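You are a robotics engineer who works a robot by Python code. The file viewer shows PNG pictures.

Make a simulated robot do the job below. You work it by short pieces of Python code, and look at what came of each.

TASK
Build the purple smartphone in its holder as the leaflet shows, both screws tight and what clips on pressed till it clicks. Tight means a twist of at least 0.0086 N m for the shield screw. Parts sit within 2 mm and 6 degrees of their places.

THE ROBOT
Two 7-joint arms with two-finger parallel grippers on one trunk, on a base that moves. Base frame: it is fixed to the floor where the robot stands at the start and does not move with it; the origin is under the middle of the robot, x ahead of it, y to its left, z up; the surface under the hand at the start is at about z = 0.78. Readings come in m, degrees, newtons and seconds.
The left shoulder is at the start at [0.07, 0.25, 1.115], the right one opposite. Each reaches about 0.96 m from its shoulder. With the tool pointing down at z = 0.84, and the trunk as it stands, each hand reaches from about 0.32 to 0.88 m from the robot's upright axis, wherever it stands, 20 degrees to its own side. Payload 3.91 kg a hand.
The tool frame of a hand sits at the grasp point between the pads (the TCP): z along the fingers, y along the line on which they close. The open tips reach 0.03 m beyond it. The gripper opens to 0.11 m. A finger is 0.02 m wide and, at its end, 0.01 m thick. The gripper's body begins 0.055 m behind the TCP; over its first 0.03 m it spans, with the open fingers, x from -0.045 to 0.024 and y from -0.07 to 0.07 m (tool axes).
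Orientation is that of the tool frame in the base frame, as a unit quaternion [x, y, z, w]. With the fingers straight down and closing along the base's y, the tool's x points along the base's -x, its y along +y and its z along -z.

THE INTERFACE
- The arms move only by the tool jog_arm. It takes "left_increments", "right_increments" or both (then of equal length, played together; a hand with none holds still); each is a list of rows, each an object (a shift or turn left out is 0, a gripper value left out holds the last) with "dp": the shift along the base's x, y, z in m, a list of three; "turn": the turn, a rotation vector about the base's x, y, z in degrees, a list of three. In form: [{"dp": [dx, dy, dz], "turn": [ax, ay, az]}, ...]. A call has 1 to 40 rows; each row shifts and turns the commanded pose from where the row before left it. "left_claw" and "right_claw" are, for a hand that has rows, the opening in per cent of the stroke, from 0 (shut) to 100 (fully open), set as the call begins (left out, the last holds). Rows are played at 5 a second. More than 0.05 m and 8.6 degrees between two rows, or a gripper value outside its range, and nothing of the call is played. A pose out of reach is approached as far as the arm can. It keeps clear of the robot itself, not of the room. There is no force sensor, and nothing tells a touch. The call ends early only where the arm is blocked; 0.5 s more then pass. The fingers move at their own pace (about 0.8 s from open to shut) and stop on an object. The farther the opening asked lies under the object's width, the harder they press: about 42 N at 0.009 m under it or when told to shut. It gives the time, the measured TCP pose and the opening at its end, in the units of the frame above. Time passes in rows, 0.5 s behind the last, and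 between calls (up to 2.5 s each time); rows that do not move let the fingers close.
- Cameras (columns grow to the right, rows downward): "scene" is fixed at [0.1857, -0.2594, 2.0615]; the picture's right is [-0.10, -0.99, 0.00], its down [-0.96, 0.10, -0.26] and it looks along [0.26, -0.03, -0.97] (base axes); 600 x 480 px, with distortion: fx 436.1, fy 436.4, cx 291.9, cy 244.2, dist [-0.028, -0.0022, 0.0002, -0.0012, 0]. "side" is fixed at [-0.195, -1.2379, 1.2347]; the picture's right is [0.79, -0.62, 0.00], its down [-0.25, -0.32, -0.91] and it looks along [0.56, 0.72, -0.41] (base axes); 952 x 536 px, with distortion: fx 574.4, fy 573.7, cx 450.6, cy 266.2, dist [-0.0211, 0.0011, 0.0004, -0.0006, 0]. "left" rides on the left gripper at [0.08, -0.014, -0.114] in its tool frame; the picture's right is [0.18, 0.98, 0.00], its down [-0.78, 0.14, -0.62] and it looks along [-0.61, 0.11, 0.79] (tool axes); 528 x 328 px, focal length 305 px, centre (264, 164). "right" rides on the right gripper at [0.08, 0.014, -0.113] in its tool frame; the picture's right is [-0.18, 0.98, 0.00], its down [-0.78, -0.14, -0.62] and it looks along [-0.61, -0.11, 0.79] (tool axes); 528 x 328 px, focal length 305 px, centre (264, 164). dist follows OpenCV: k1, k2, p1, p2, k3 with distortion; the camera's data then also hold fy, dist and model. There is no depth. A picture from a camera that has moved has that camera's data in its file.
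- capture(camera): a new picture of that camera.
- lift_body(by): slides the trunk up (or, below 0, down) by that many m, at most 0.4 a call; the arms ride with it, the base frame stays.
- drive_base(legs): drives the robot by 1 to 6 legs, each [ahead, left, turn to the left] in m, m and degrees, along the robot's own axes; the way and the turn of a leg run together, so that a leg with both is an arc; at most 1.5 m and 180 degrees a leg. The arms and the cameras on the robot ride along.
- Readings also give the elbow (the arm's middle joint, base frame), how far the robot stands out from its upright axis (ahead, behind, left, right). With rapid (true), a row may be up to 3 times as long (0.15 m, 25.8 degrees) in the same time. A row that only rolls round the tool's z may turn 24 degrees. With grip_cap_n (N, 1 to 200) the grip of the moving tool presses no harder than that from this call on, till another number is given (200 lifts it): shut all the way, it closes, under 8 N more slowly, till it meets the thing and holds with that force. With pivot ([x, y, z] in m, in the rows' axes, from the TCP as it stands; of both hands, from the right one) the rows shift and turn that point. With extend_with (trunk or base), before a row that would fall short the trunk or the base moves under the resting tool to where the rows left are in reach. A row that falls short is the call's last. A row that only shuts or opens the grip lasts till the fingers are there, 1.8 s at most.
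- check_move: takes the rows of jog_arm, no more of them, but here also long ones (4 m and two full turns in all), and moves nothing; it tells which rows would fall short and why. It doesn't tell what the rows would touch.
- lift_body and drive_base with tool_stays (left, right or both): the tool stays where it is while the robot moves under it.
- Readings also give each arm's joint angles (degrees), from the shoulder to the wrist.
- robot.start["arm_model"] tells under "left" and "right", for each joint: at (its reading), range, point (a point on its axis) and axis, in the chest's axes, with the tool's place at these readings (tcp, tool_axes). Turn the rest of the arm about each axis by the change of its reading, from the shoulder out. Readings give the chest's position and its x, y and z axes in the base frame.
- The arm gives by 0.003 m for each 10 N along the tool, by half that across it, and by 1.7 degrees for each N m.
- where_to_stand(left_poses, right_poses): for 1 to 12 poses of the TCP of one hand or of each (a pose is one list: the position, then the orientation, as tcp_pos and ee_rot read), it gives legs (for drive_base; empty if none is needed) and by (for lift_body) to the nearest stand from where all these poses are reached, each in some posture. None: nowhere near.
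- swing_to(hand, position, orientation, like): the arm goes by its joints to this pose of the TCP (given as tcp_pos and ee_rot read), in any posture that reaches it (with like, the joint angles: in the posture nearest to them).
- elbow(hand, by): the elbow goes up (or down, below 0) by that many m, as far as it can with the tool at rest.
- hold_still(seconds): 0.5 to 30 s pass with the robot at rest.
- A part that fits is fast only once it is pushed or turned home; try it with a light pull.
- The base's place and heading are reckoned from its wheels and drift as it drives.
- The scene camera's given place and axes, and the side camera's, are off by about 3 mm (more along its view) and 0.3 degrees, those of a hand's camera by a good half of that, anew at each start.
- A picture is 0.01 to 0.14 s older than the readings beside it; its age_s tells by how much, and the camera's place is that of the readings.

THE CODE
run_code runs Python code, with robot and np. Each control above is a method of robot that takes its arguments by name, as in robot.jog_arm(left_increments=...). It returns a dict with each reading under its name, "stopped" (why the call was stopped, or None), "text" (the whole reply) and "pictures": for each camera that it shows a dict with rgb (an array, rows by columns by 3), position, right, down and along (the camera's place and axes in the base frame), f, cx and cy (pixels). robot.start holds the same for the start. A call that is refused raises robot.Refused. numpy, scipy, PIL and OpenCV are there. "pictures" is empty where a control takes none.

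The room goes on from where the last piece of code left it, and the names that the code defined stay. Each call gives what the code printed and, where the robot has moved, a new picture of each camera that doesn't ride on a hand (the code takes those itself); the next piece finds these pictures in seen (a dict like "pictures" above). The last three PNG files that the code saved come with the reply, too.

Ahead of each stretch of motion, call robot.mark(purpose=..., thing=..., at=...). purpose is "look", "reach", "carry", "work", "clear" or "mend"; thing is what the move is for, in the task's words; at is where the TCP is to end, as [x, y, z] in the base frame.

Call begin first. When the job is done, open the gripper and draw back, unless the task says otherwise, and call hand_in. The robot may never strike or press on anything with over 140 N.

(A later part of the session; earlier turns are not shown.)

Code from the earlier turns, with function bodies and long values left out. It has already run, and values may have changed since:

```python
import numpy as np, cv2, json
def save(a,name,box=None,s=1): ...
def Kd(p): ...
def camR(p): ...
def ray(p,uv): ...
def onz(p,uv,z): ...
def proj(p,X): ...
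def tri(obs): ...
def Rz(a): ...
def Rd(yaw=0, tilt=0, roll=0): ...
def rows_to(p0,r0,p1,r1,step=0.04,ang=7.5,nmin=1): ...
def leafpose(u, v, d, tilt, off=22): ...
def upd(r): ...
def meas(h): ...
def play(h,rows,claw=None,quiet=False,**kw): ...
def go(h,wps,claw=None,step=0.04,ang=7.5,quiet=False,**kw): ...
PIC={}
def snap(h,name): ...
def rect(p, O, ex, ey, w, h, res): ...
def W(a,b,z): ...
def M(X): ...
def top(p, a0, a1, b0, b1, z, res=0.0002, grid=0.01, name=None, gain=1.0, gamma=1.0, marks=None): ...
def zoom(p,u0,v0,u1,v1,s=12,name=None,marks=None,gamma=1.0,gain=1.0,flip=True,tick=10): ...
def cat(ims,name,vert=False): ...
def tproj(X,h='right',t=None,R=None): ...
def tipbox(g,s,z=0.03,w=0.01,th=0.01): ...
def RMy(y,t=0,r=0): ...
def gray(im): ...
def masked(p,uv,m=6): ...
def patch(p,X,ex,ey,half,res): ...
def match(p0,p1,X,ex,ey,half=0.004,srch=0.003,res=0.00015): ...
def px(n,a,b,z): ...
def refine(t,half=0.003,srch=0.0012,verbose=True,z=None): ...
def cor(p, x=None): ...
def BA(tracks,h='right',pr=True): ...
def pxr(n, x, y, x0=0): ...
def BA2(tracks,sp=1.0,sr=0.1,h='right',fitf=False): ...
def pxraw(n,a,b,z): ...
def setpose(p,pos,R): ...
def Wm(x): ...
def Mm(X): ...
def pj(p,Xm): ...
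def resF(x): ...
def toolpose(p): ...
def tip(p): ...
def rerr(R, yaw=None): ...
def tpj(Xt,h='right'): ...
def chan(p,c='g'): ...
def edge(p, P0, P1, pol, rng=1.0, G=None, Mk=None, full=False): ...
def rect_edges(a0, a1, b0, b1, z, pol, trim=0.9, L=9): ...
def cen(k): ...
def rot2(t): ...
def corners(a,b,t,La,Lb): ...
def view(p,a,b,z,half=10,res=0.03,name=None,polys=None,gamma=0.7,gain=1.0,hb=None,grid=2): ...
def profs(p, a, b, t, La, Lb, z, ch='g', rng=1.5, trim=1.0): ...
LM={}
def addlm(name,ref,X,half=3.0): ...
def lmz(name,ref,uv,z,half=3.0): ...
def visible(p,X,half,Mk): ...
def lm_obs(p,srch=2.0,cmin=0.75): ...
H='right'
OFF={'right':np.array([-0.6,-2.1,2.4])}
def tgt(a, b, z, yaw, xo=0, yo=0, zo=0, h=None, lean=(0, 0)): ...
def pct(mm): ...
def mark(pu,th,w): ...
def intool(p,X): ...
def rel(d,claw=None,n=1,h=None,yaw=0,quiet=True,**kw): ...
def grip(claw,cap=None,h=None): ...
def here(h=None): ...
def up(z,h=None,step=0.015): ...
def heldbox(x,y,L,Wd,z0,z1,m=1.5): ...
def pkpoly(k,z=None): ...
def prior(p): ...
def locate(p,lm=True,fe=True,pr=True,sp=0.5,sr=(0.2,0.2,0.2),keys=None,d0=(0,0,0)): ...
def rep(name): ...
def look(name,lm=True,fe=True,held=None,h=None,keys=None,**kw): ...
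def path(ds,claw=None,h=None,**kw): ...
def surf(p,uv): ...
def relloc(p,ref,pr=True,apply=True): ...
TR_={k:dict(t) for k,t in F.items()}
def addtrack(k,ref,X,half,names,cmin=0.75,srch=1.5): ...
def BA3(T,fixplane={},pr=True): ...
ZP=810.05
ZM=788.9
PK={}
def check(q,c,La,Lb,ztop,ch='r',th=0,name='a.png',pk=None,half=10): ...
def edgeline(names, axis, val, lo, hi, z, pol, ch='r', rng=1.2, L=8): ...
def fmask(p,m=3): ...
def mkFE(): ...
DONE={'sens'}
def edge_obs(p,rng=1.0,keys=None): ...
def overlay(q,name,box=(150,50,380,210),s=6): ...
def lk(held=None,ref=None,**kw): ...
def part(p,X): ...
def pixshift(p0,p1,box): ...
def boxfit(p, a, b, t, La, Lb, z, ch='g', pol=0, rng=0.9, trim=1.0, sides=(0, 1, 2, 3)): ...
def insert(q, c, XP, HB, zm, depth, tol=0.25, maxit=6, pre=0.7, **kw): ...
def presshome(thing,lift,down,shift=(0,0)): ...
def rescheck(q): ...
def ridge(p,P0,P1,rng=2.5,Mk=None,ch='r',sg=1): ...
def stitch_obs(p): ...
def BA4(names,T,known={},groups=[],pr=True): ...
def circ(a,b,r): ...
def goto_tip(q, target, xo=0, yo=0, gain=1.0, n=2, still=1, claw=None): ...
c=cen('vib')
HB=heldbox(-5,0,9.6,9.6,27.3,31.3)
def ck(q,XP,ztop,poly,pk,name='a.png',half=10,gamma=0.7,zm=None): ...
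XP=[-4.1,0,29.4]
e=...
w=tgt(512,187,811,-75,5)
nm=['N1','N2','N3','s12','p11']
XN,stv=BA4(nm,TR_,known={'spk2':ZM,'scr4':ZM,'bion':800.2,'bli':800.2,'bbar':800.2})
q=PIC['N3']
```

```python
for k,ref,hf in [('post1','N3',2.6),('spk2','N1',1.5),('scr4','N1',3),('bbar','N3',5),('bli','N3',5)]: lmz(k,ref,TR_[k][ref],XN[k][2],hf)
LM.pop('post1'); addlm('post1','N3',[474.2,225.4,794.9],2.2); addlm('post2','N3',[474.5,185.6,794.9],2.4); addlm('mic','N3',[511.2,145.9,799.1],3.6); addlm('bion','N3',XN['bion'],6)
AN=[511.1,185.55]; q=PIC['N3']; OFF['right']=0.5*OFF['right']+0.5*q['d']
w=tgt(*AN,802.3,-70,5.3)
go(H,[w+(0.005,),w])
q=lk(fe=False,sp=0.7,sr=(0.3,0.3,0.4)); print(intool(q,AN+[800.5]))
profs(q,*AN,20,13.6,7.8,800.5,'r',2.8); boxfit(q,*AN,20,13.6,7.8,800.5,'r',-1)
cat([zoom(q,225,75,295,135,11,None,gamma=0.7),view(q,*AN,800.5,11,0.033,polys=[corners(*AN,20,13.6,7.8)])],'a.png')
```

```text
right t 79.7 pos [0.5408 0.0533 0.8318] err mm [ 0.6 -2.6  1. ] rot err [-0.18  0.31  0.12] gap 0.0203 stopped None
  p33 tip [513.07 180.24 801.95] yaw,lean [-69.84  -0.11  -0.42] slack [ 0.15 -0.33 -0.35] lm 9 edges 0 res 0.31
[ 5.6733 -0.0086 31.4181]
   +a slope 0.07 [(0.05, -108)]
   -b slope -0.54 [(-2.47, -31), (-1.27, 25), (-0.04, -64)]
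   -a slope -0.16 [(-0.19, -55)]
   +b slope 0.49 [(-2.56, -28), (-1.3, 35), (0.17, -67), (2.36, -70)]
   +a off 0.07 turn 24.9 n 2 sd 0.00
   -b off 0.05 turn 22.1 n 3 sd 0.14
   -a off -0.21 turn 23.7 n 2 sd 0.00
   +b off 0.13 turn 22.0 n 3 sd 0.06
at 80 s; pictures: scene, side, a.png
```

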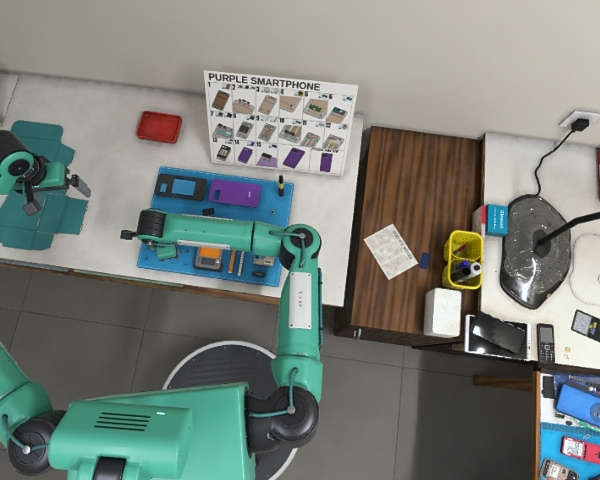

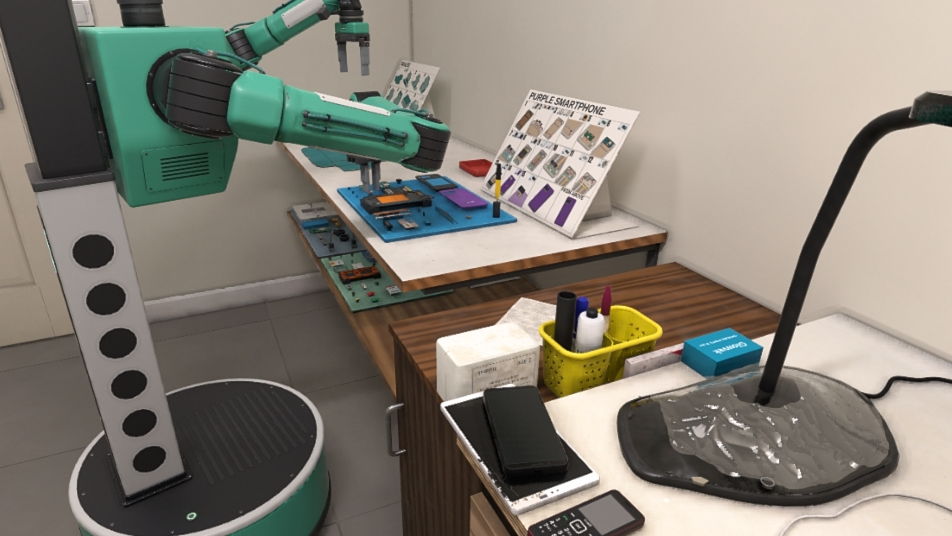

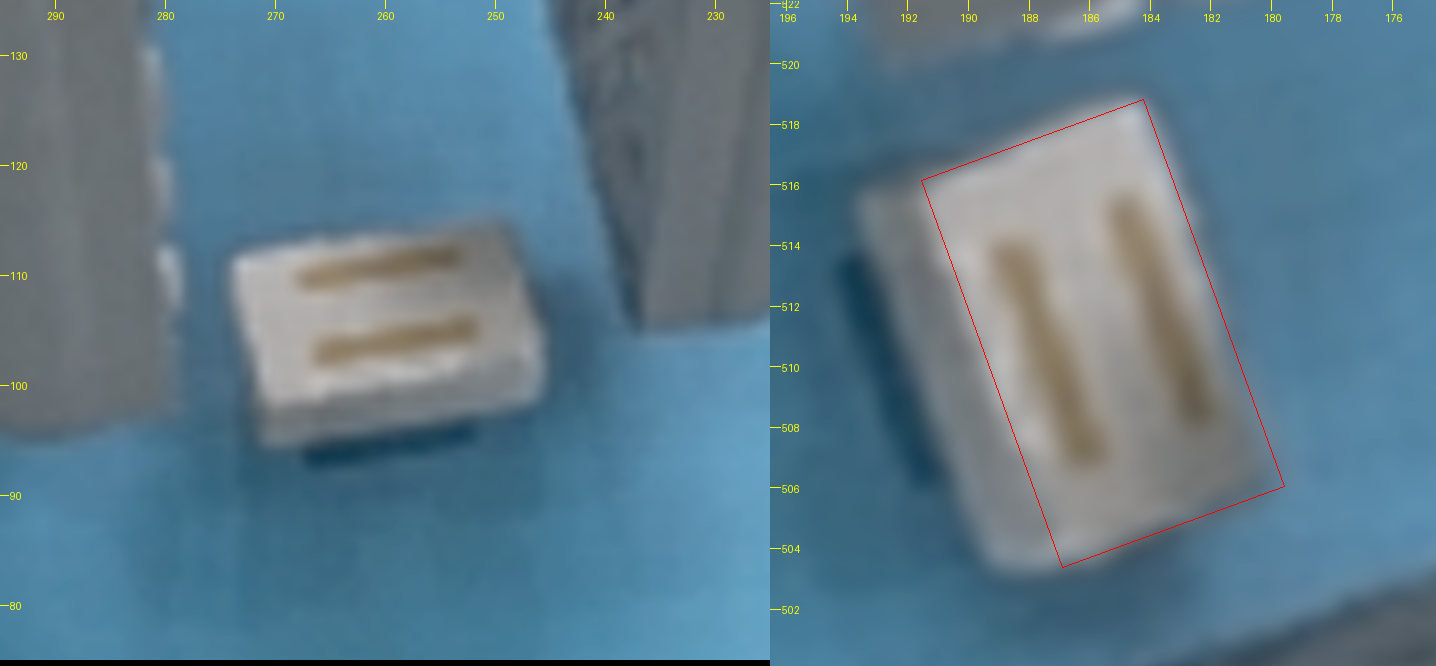

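```python
AN=[511.35,185.15]
d=np.array(AN+[797.3])-part(q,[5.0,0,30]); print(d)
path([(d[0]/2,d[1]/2,d[2]/2,1),(d[0]/2,d[1]/2,d[2]/2,0.9),(0,0,0)])
grip(0,7)
HB=heldbox(5,0,7.9,13.6,27.8,32.5)
q=lk(HB,fe=False,d0=q['d']-OFF[H],sr=(0.3,0.3,0.4)); x_=intool(q,AN+[799.4]); print(x_)
t=part(q,[x_[0],0,x_[2]])
profs(q,t[0],t[1],22,13.6,7.85,799.4,'r',2.8)
cat([zoom(q,225,80,295,140,11,None,gamma=0.7),view(q,t[0],t[1],799.4,11,0.033,polys=[corners(t[0],t[1],22,13.6,7.85)])],'a.png')
```

```text
[ 0.007   0.2187 -4.6222]
 gap 0.0134 t 81.4
  p34 tip [513.5  179.86 797.87] yaw,lean [-68.04   0.16  -0.28] slack [ 0.58 -0.93  0.19] lm 8 edges 0 res 0.24
[ 5.7034 -0.0114 28.4349]
   +a slope 0.06 [(-0.4, -51)]
   -b slope -0.55 [(-2.08, -25), (-0.79, 16), (0.41, -45)]
   -a slope -0.16 [(-1.63, -9), (0.05, -30), (0.83, 10), (1.94, 9)]
   +b slope 0.50 [(-1.87, 36), (-1.24, 41), (-0.31, -54), (2.24, -98)]
at 81 s; pictures: scene, side, a.png
```

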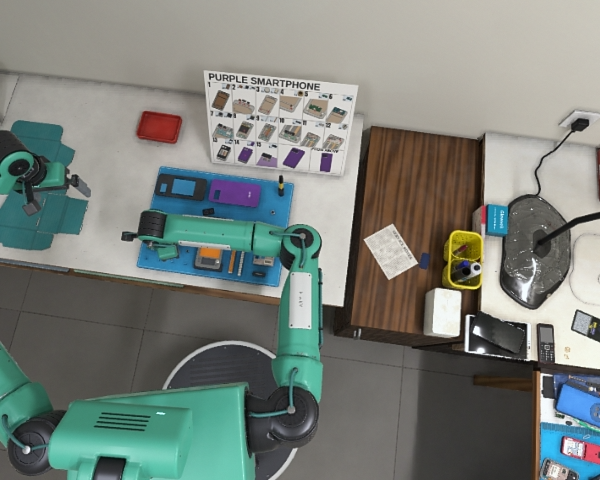

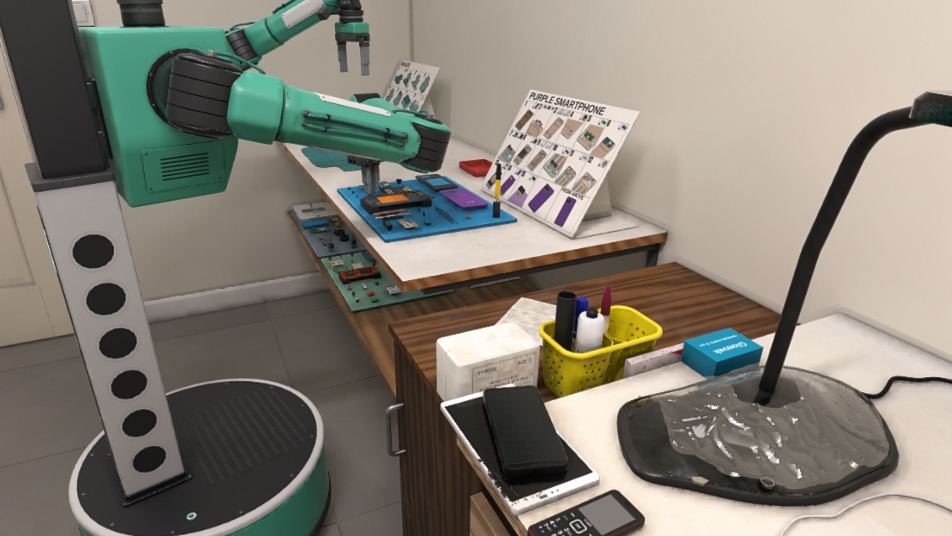

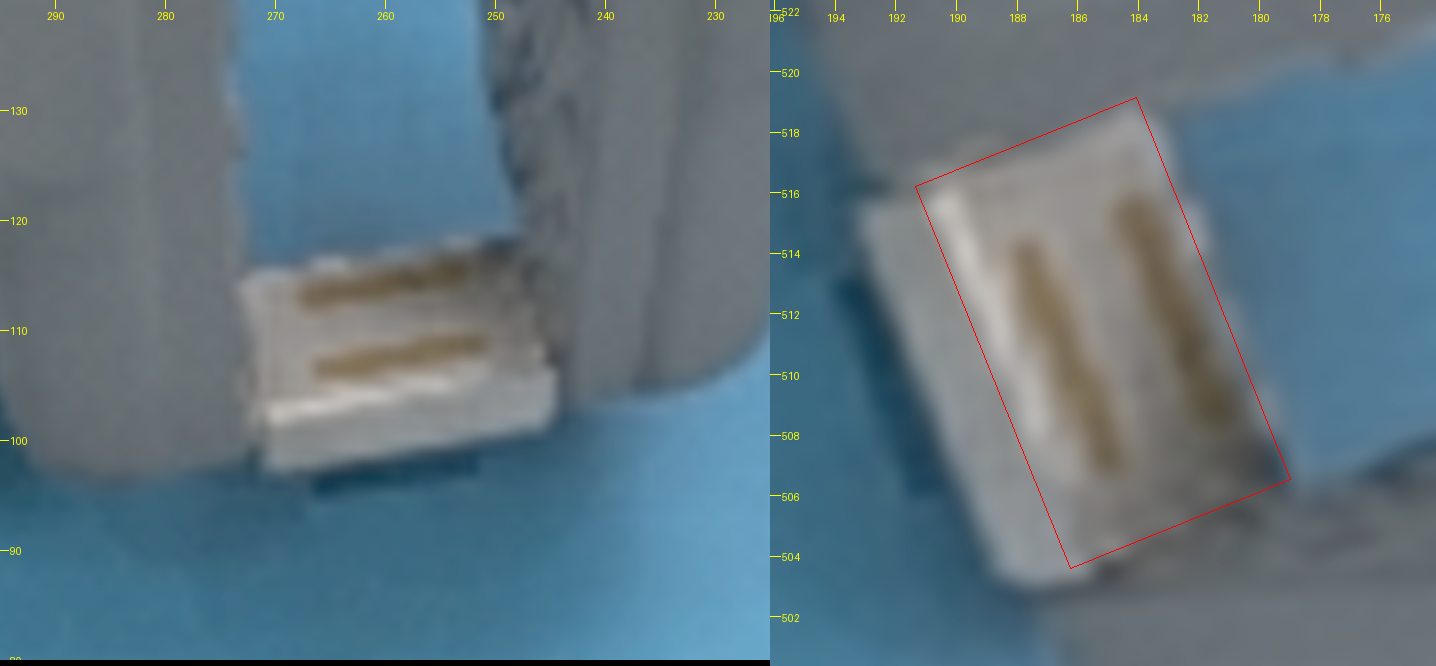

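```python
PK['ant']=[480.5,494.9,97.87,106.3]; PK['chg']=[476.5,496.82,55.8,95.85]; PK['bat'][0]=500.35; PK['bat'][3]=104.95; mkFE()
c=cen('ant'); XP=[5.8,0,32.9]
OFF['right']=np.array([1.6,-3.0,1.7])
w=tgt(c[0],c[1],814.6,-90,XP[0])
mark('carry','antenna block',w)
go(H,[up(812,step=0.008),tgt(503,160,822,-78,XP[0]),tgt(c[0],c[1]+2,821,-90,XP[0]),w+(0.004,),w])
q=lk(HB,sp=0.8); e=c-part(q,XP)[:2]; print('err',e.round(2),'bottom',(part(q,XP)[2]-ZP).round(2),pixshift(PIC['p34'],q,(250,102,270,114))); rescheck(q)
t=part(q,XP); profs(q,t[0],t[1],0,13.6,7.85,tip(q)[2]+1.55,'r',2.8)
ck(q,XP,28.45,lambda a,b:corners(a,b,0,13.6,7.85),'ant',half=11)
```

```text
right t 83.4 pos [ 0.4968 -0.0223  0.8436] err mm [ 1.  -2.8  0.7] rot err [-0.07  0.09 -0.17] gap 0.0134 stopped None
  p35 tip [488.36  95.97 814.27] yaw,lean [-90.33  -0.12  -0.78] slack [ 0.66 -0.31 -0.33] lm 4 edges 124 res 1.01
err [-0.69  0.35] bottom 1.24 (np.float64(-0.375), np.float64(0.25), 0.76)
{('main', (1, 0)): (-0.06, 12), ('main', (0, -1)): (-0.2, 3), ('main', (-1, 0)): (-0.04, 12), ('main', (0, 1)): (-0.04, 3), ('bat', (1, 0)): (-0.01, 12), ('bat', (0, -1)): (-0.12, 12), ('bat', (0, 1)): (0.22, 14), ('chg', (0, -1)): (-0.1, 2), ('mic', (1, 0)): (-0.22, 2), ('mic', (0, -1)): (0.08, 2), ('mic', (-1, 0)): (0.44, 1), ('mic', (0, 1)): (-0.08, 2), ('rim', (1, 0)): (0.11, 7), ('rim', (0, -1)): (0.1, 17), ('rim', (0, 1)): (-0.07, 23)}
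   +a slope 0.07 [(-0.31, -83)]
   -b slope -0.56 [(-2.11, -19), (-0.88, 21), (0.2, -23)]
   -a slope -0.17 [(-1.66, -15), (0.02, -17), (1.46, 7)]
   +b slope 0.51 [(-1.84, 25), (-0.37, -37), (2.36, -93)]
at 83 s; pictures: scene, side, a.png
```

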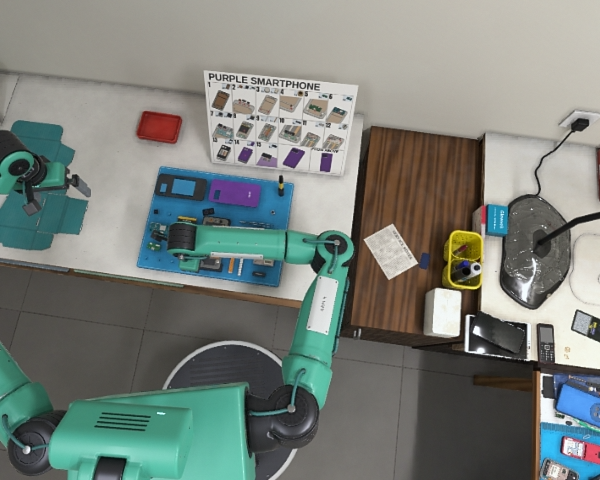

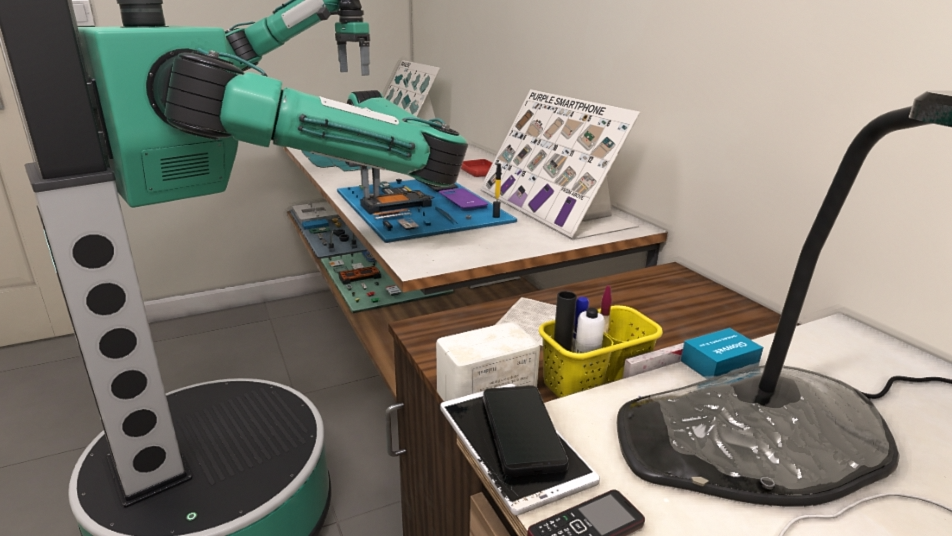

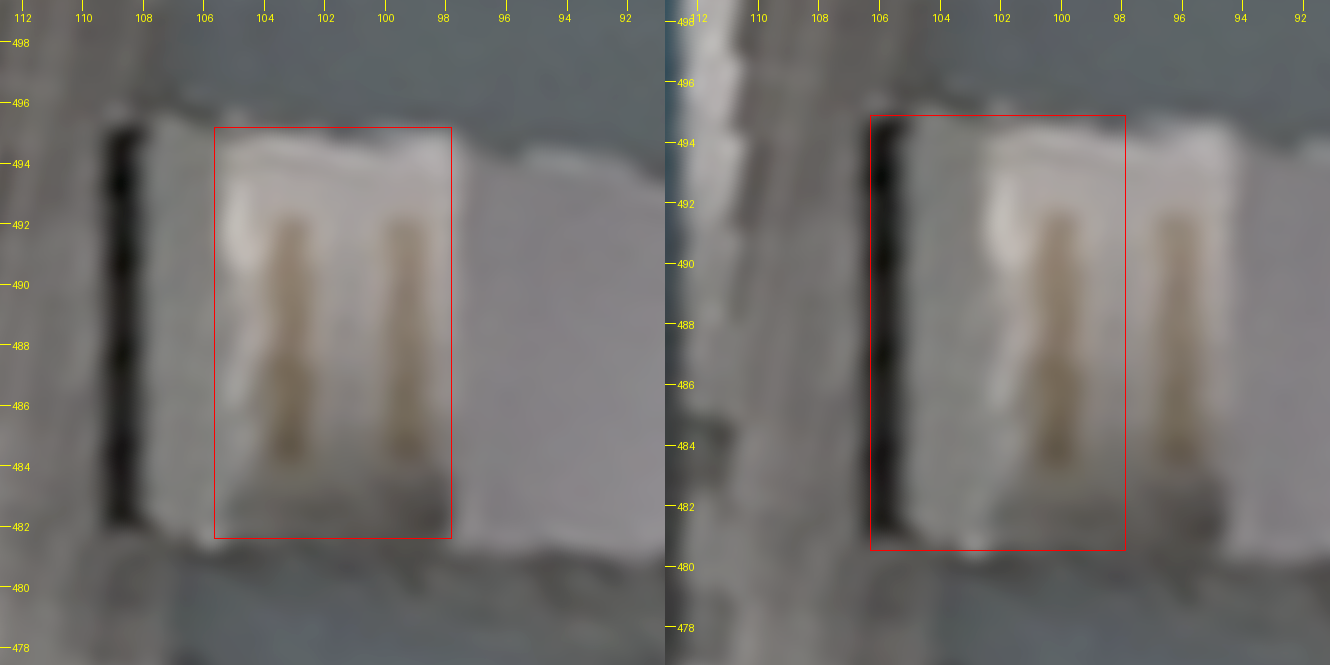

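```python
c=c+[0.05,0.08]
q=insert(q,c,XP,HB,ZP,1.9,tol=0.25,maxit=4,pre=0.5)
print(pixshift(PIC['p35'],q,(250,102,270,114)))
ck(q,XP,28.45,lambda a,b:corners(a,b,0,13.6,7.85),'ant',half=11)
```

```text
err [-0.64  0.43] bottom 1.24 cmd 1.65
  p36 tip [488.26  96.29 813.81] yaw,lean [-90.28  -0.11  -0.86] slack [ 1.19 -0.43 -0.05] lm 4 edges 124 res 0.97
   err [-0.53  0.12] bottom 0.77 cmd 0.91
  p37 tip [488.06  96.55 813.39] yaw,lean [-90.28  -0.12  -0.85] slack [ 1.53 -0.28 -0.19] lm 4 edges 125 res 0.93
   err [-0.33 -0.14] bottom 0.36 cmd 0.64
  p38 tip [486.65  96.99 811.55] yaw,lean [-90.29  -0.11  -0.82] slack [0.45 0.29 0.72] lm 4 edges 120 res 0.94
   err [ 1.07 -0.58] bottom -1.49 cmd -2.12
(np.float64(-0.25), np.float64(0.125), 0.95)
at 85 s; pictures: scene, side, a.png
```

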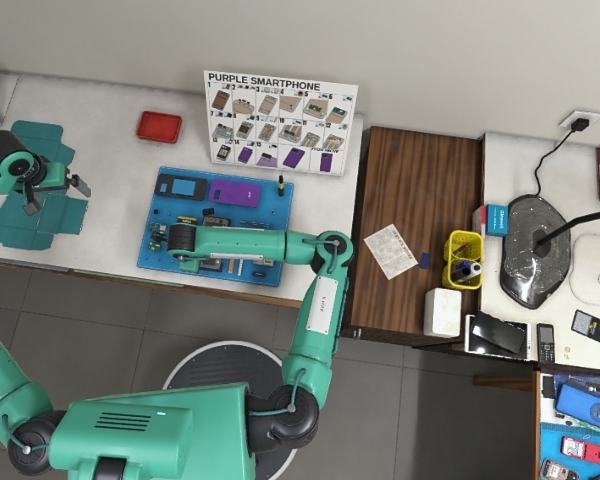

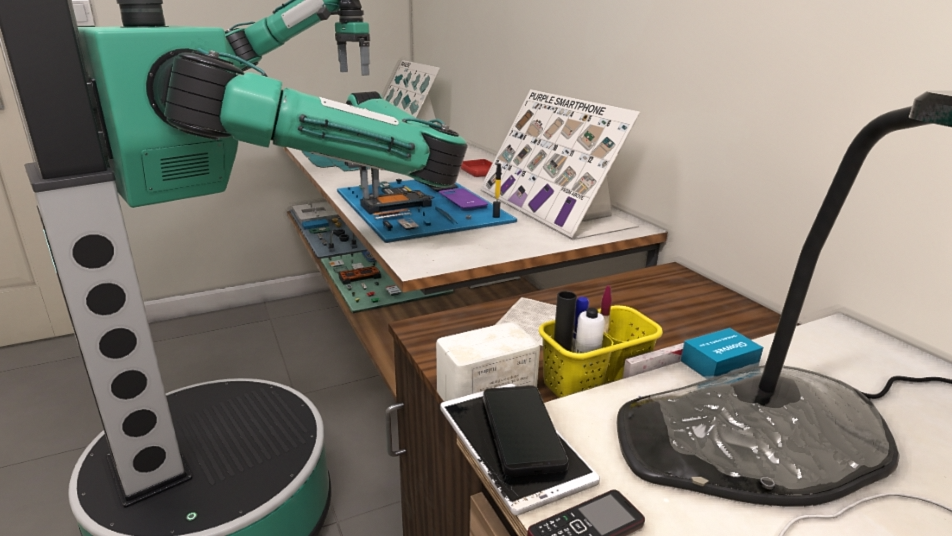

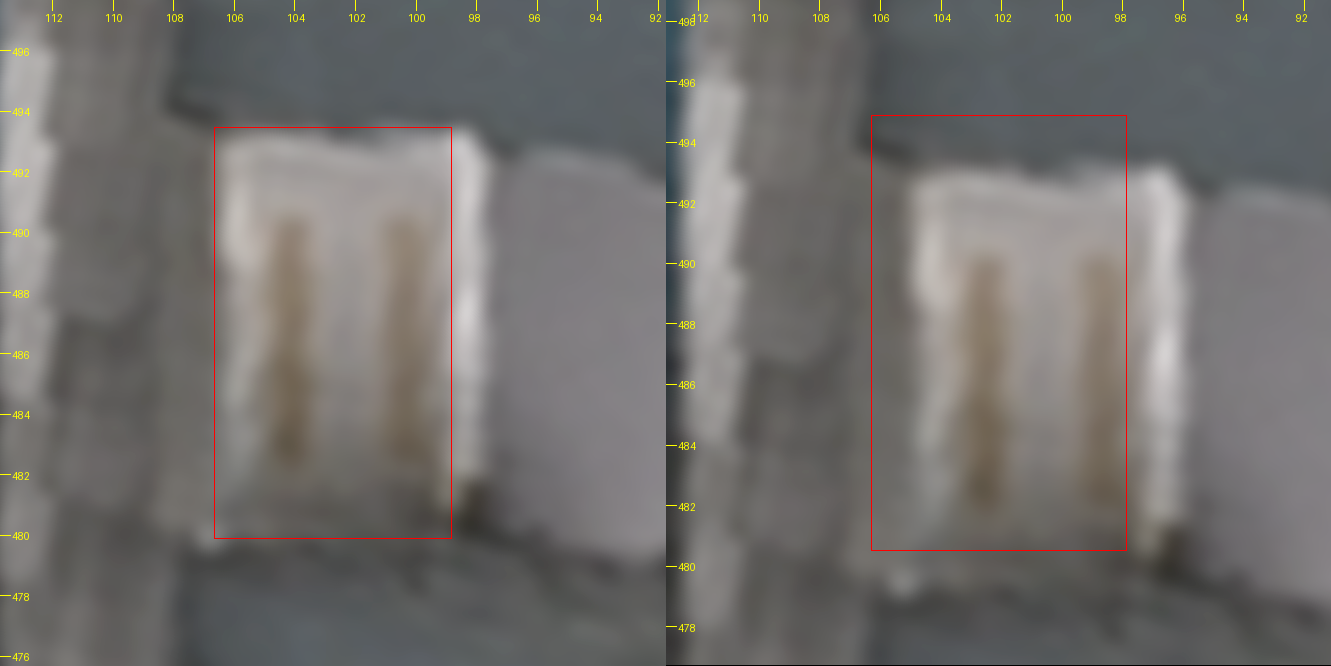

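```python
XP=[6.45,0,31.45]
e=c-part(q,XP)[:2]; print(e)
path([(e[0]*0.4,e[1]*0.4,0.5),(e[0]*0.4,e[1]*0.4,0),(e[0]*0.2,e[1]*0.2,-0.4),(0,0,-0.5),(0,0,0)])
q=lk(HB,d0=q['d']-OFF[H],sp=0.8); e=c-part(q,XP)[:2]; print('err',e.round(2),'bottom',(part(q,XP)[2]-ZP).round(2),pixshift(PIC['p35'],q,(250,102,270,114)))
ck(q,XP,27,lambda a,b:corners(a,b,0,13.6,7.85),'ant',half=11)
```

```text
[ 1.0657 -1.2489]
  p39 tip [487.51  95.14 810.82] yaw,lean [-90.28  -0.08  -0.78] slack [ 0.25 -0.3   0.39] lm 4 edges 122 res 0.92
err [0.21 0.59] bottom -0.77 (np.float64(-0.375), np.float64(0.25), 0.94)
at 86 s; pictures: scene, side, a.png
```

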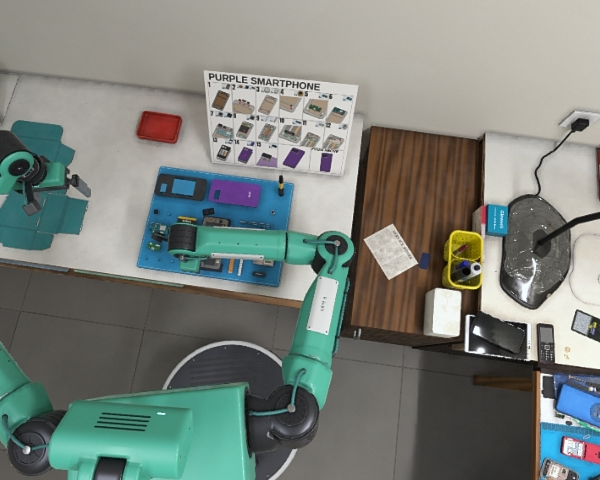

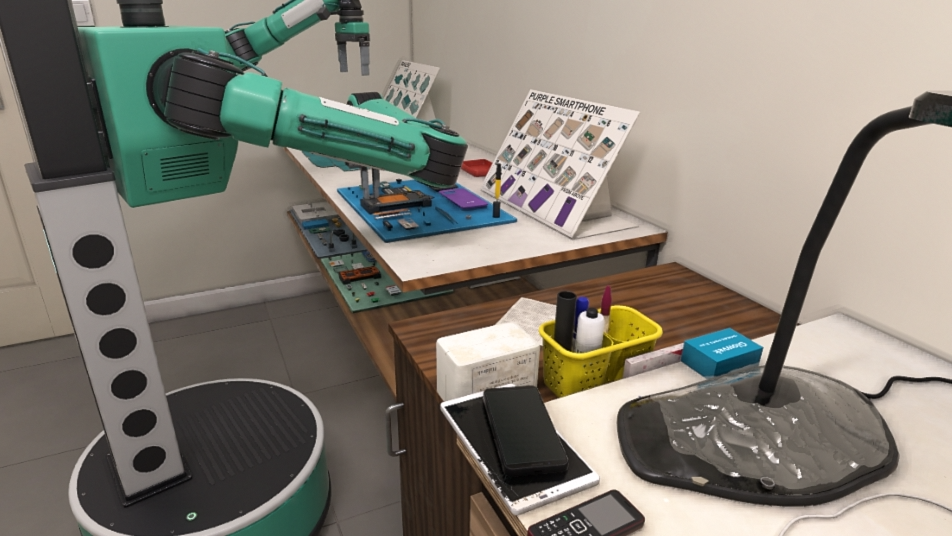

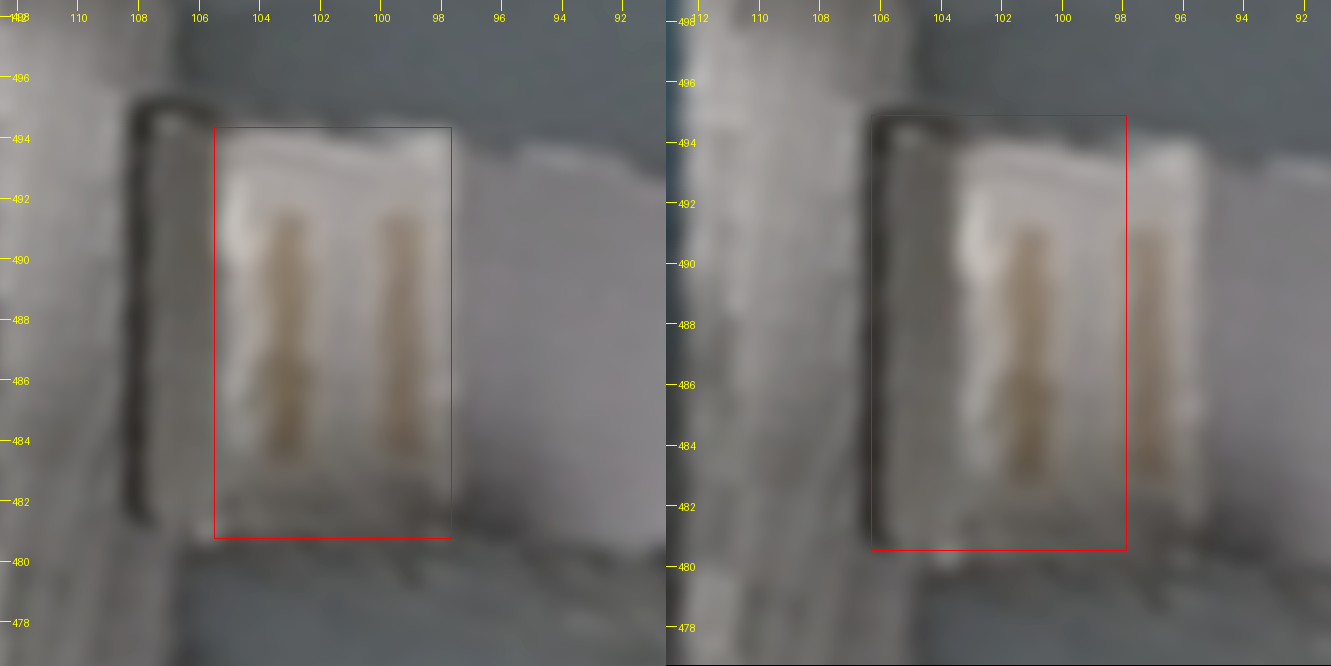

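```python
XP=[6.75,0,30.9]
path([(0.1,0.25,0),(0.1,0.25,-0.3),(0,0.1,-0.5),(0,-0.1,-0.2),(0,0,0)])
q=lk(HB,d0=q['d']-OFF[H],sp=0.8); e=c-part(q,XP)[:2]; print('err',e.round(2),'bottom',(part(q,XP)[2]-ZP).round(2),pixshift(PIC['p35'],q,(250,102,270,114)))
ck(q,XP,26.4,lambda a,b:corners(a,b,0,13.6,7.85),'ant',half=11)
```

```text
p40 tip [487.84  95.99 810.04] yaw,lean [-90.27  -0.2   -0.83] slack [0.37 0.04 0.62] lm 4 edges 106 res 0.63
err [-0.12 -0.56] bottom -1.0 (np.float64(-0.5), np.float64(0.375), 0.9)
at 88 s; pictures: scene, side, a.png
```

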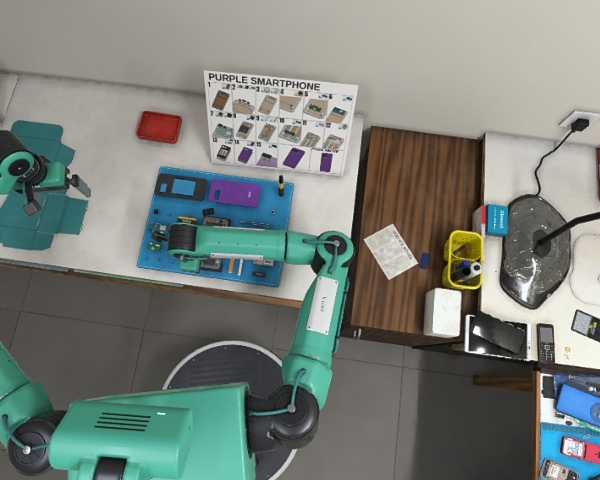

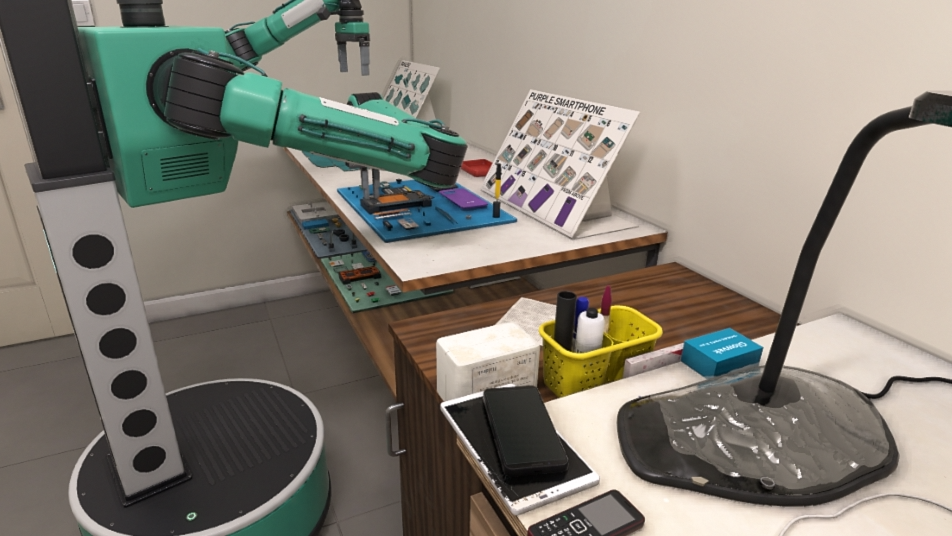

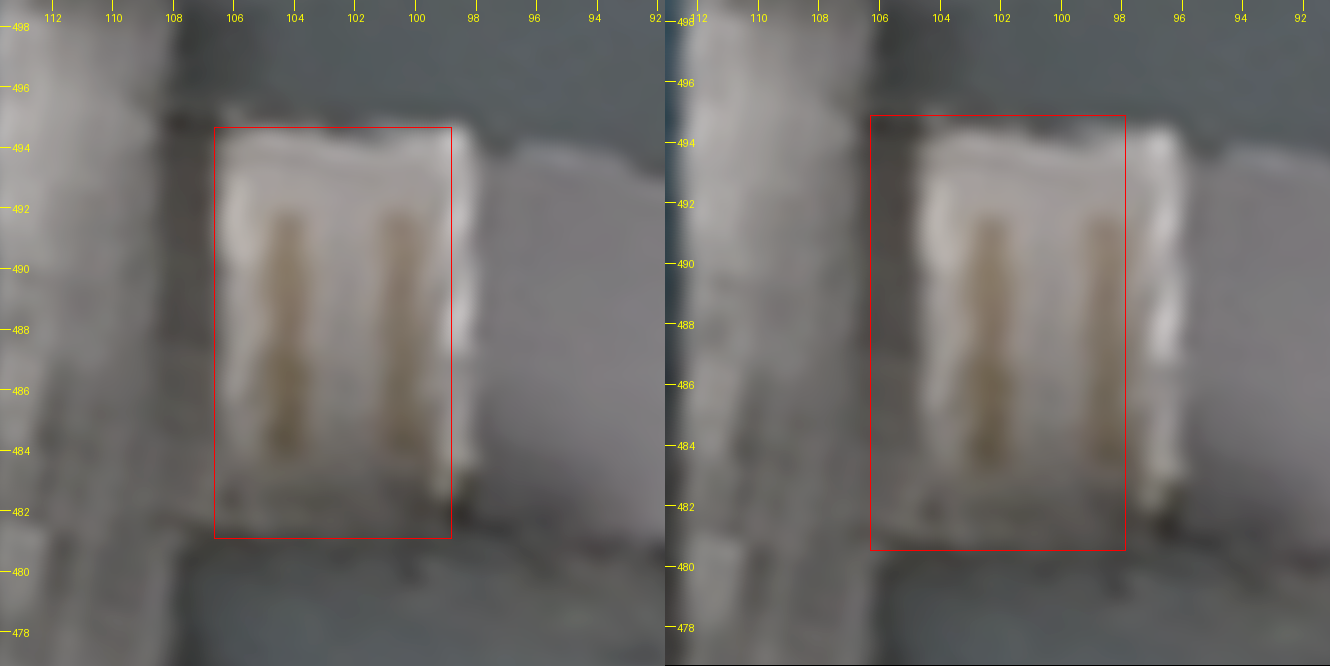

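```python
mark('clear','antenna block',up(814))
path([(0,-0.2,0.8)])
grip(pct(17))
q=lk(HB,d0=q['d']-OFF[H]-[0,0,0.6],sp=0.8)
profs(q,c[0],c[1],0,13.6,7.85,812,'r',2.8)
cat([view(q,c[0],c[1],ZP,11,0.033,polys=[pkpoly('ant')[:,:2]]),zoom(q,232,82,287,129,14,gamma=0.7)],'a.png')
```

```text
gap 0.0165 t 88.6
  p41 tip [487.9   95.16 809.9 ] yaw,lean [-90.18  -0.15  -0.92] slack [ 0.43 -0.59 -0.33] lm 4 edges 120 res 0.99
   +a slope 0.07 [(-0.07, -106), (0.65, 111), (2.12, -107)]
   -b slope -0.56 [(-0.49, 49), (0.92, -101)]
   -a slope -0.17 [(-0.22, -72), (1.46, 28)]
   +b slope 0.50 [(-0.85, 38), (0.59, -123), (1.58, 100)]
at 89 s; pictures: scene, side, a.png
```

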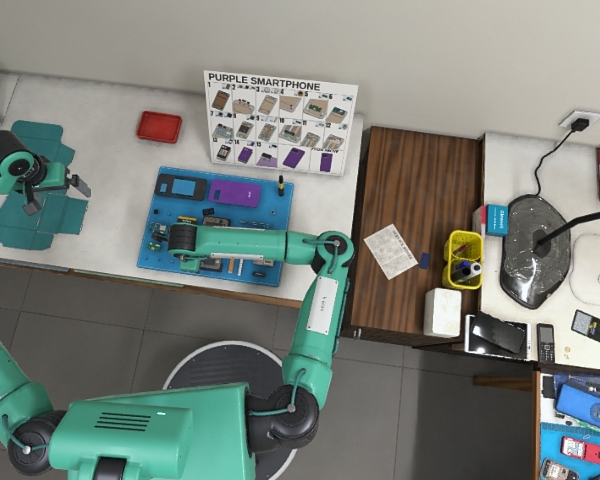

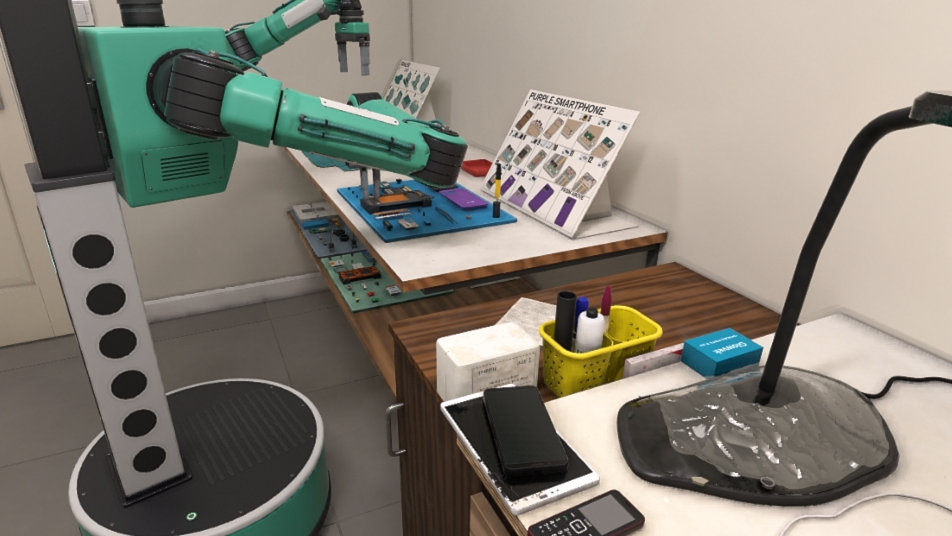

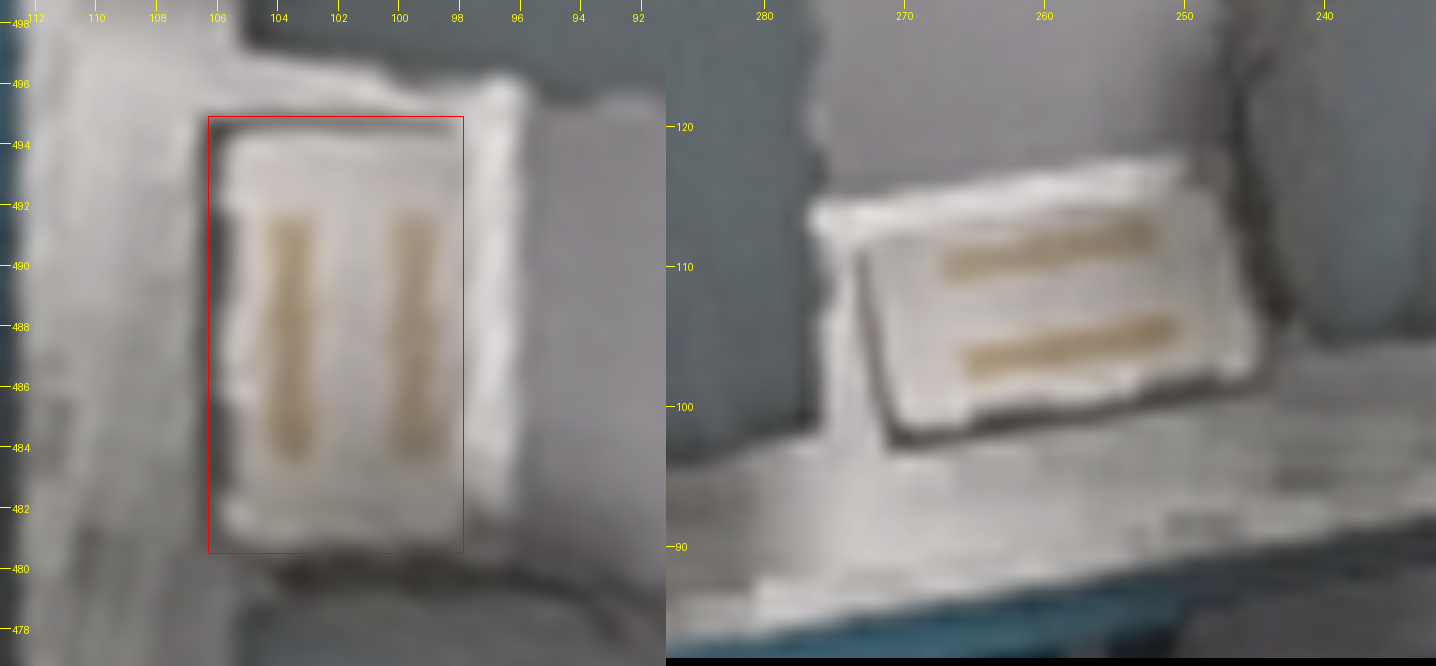

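```python
DONE.add('ant'); mkFE()
presshome('antenna block',4,5.5)
q=lk(None,d0=[0.4,-0.3,2.5],sp=1.0)
OFF['right']=np.array([1.9,-3.1,1.6])
w=tgt(511.2,145.9,806,0,5)
mark('reach','microphone',tgt(511.2,145.9,798,0,5))
path([(0,0,6),(0,2,9)])
go(H,[tgt(511.2,145.9,820,0,5),w+(0.007,),w],claw=pct(12))
q=lk(sp=0.8,sr=(0.3,0.3,0.4)); PIC['N4']=q
save(q['rgb'][::-1,::-1].copy(),'a.png',None,3)
cat([view(PIC[n],511.2,145.9,799.3,8,0.033) for n in ['N1','N3','N4']],'b.png')
cat([view(q,511,186,z,10,0.033) for z in [ZM,796]],'c.png'); print(Mm(q['position']))
```

```text
p42 tip [487.67  95.65 812.21] yaw,lean [-90.15  -0.43  -0.83] slack [ 0.21 -0.1   3.49] lm 4 edges 119 res 0.77
right t 94.9 pos [0.5348 0.0197 0.8355] err mm [-0.2 -2.3  1.1] rot err [-0.35 -0.07  0.02] gap 0.0121 stopped None
  p43 tip [517.15 146.29 807.91] yaw,lean [ 0.12  0.35 -0.13] slack [0.95 0.39 1.91] lm 14 edges 101 res 1.03
[436.9884 162.2625 950.8484]
at 95 s; pictures: scene, side, a.png, b.png, c.png
```

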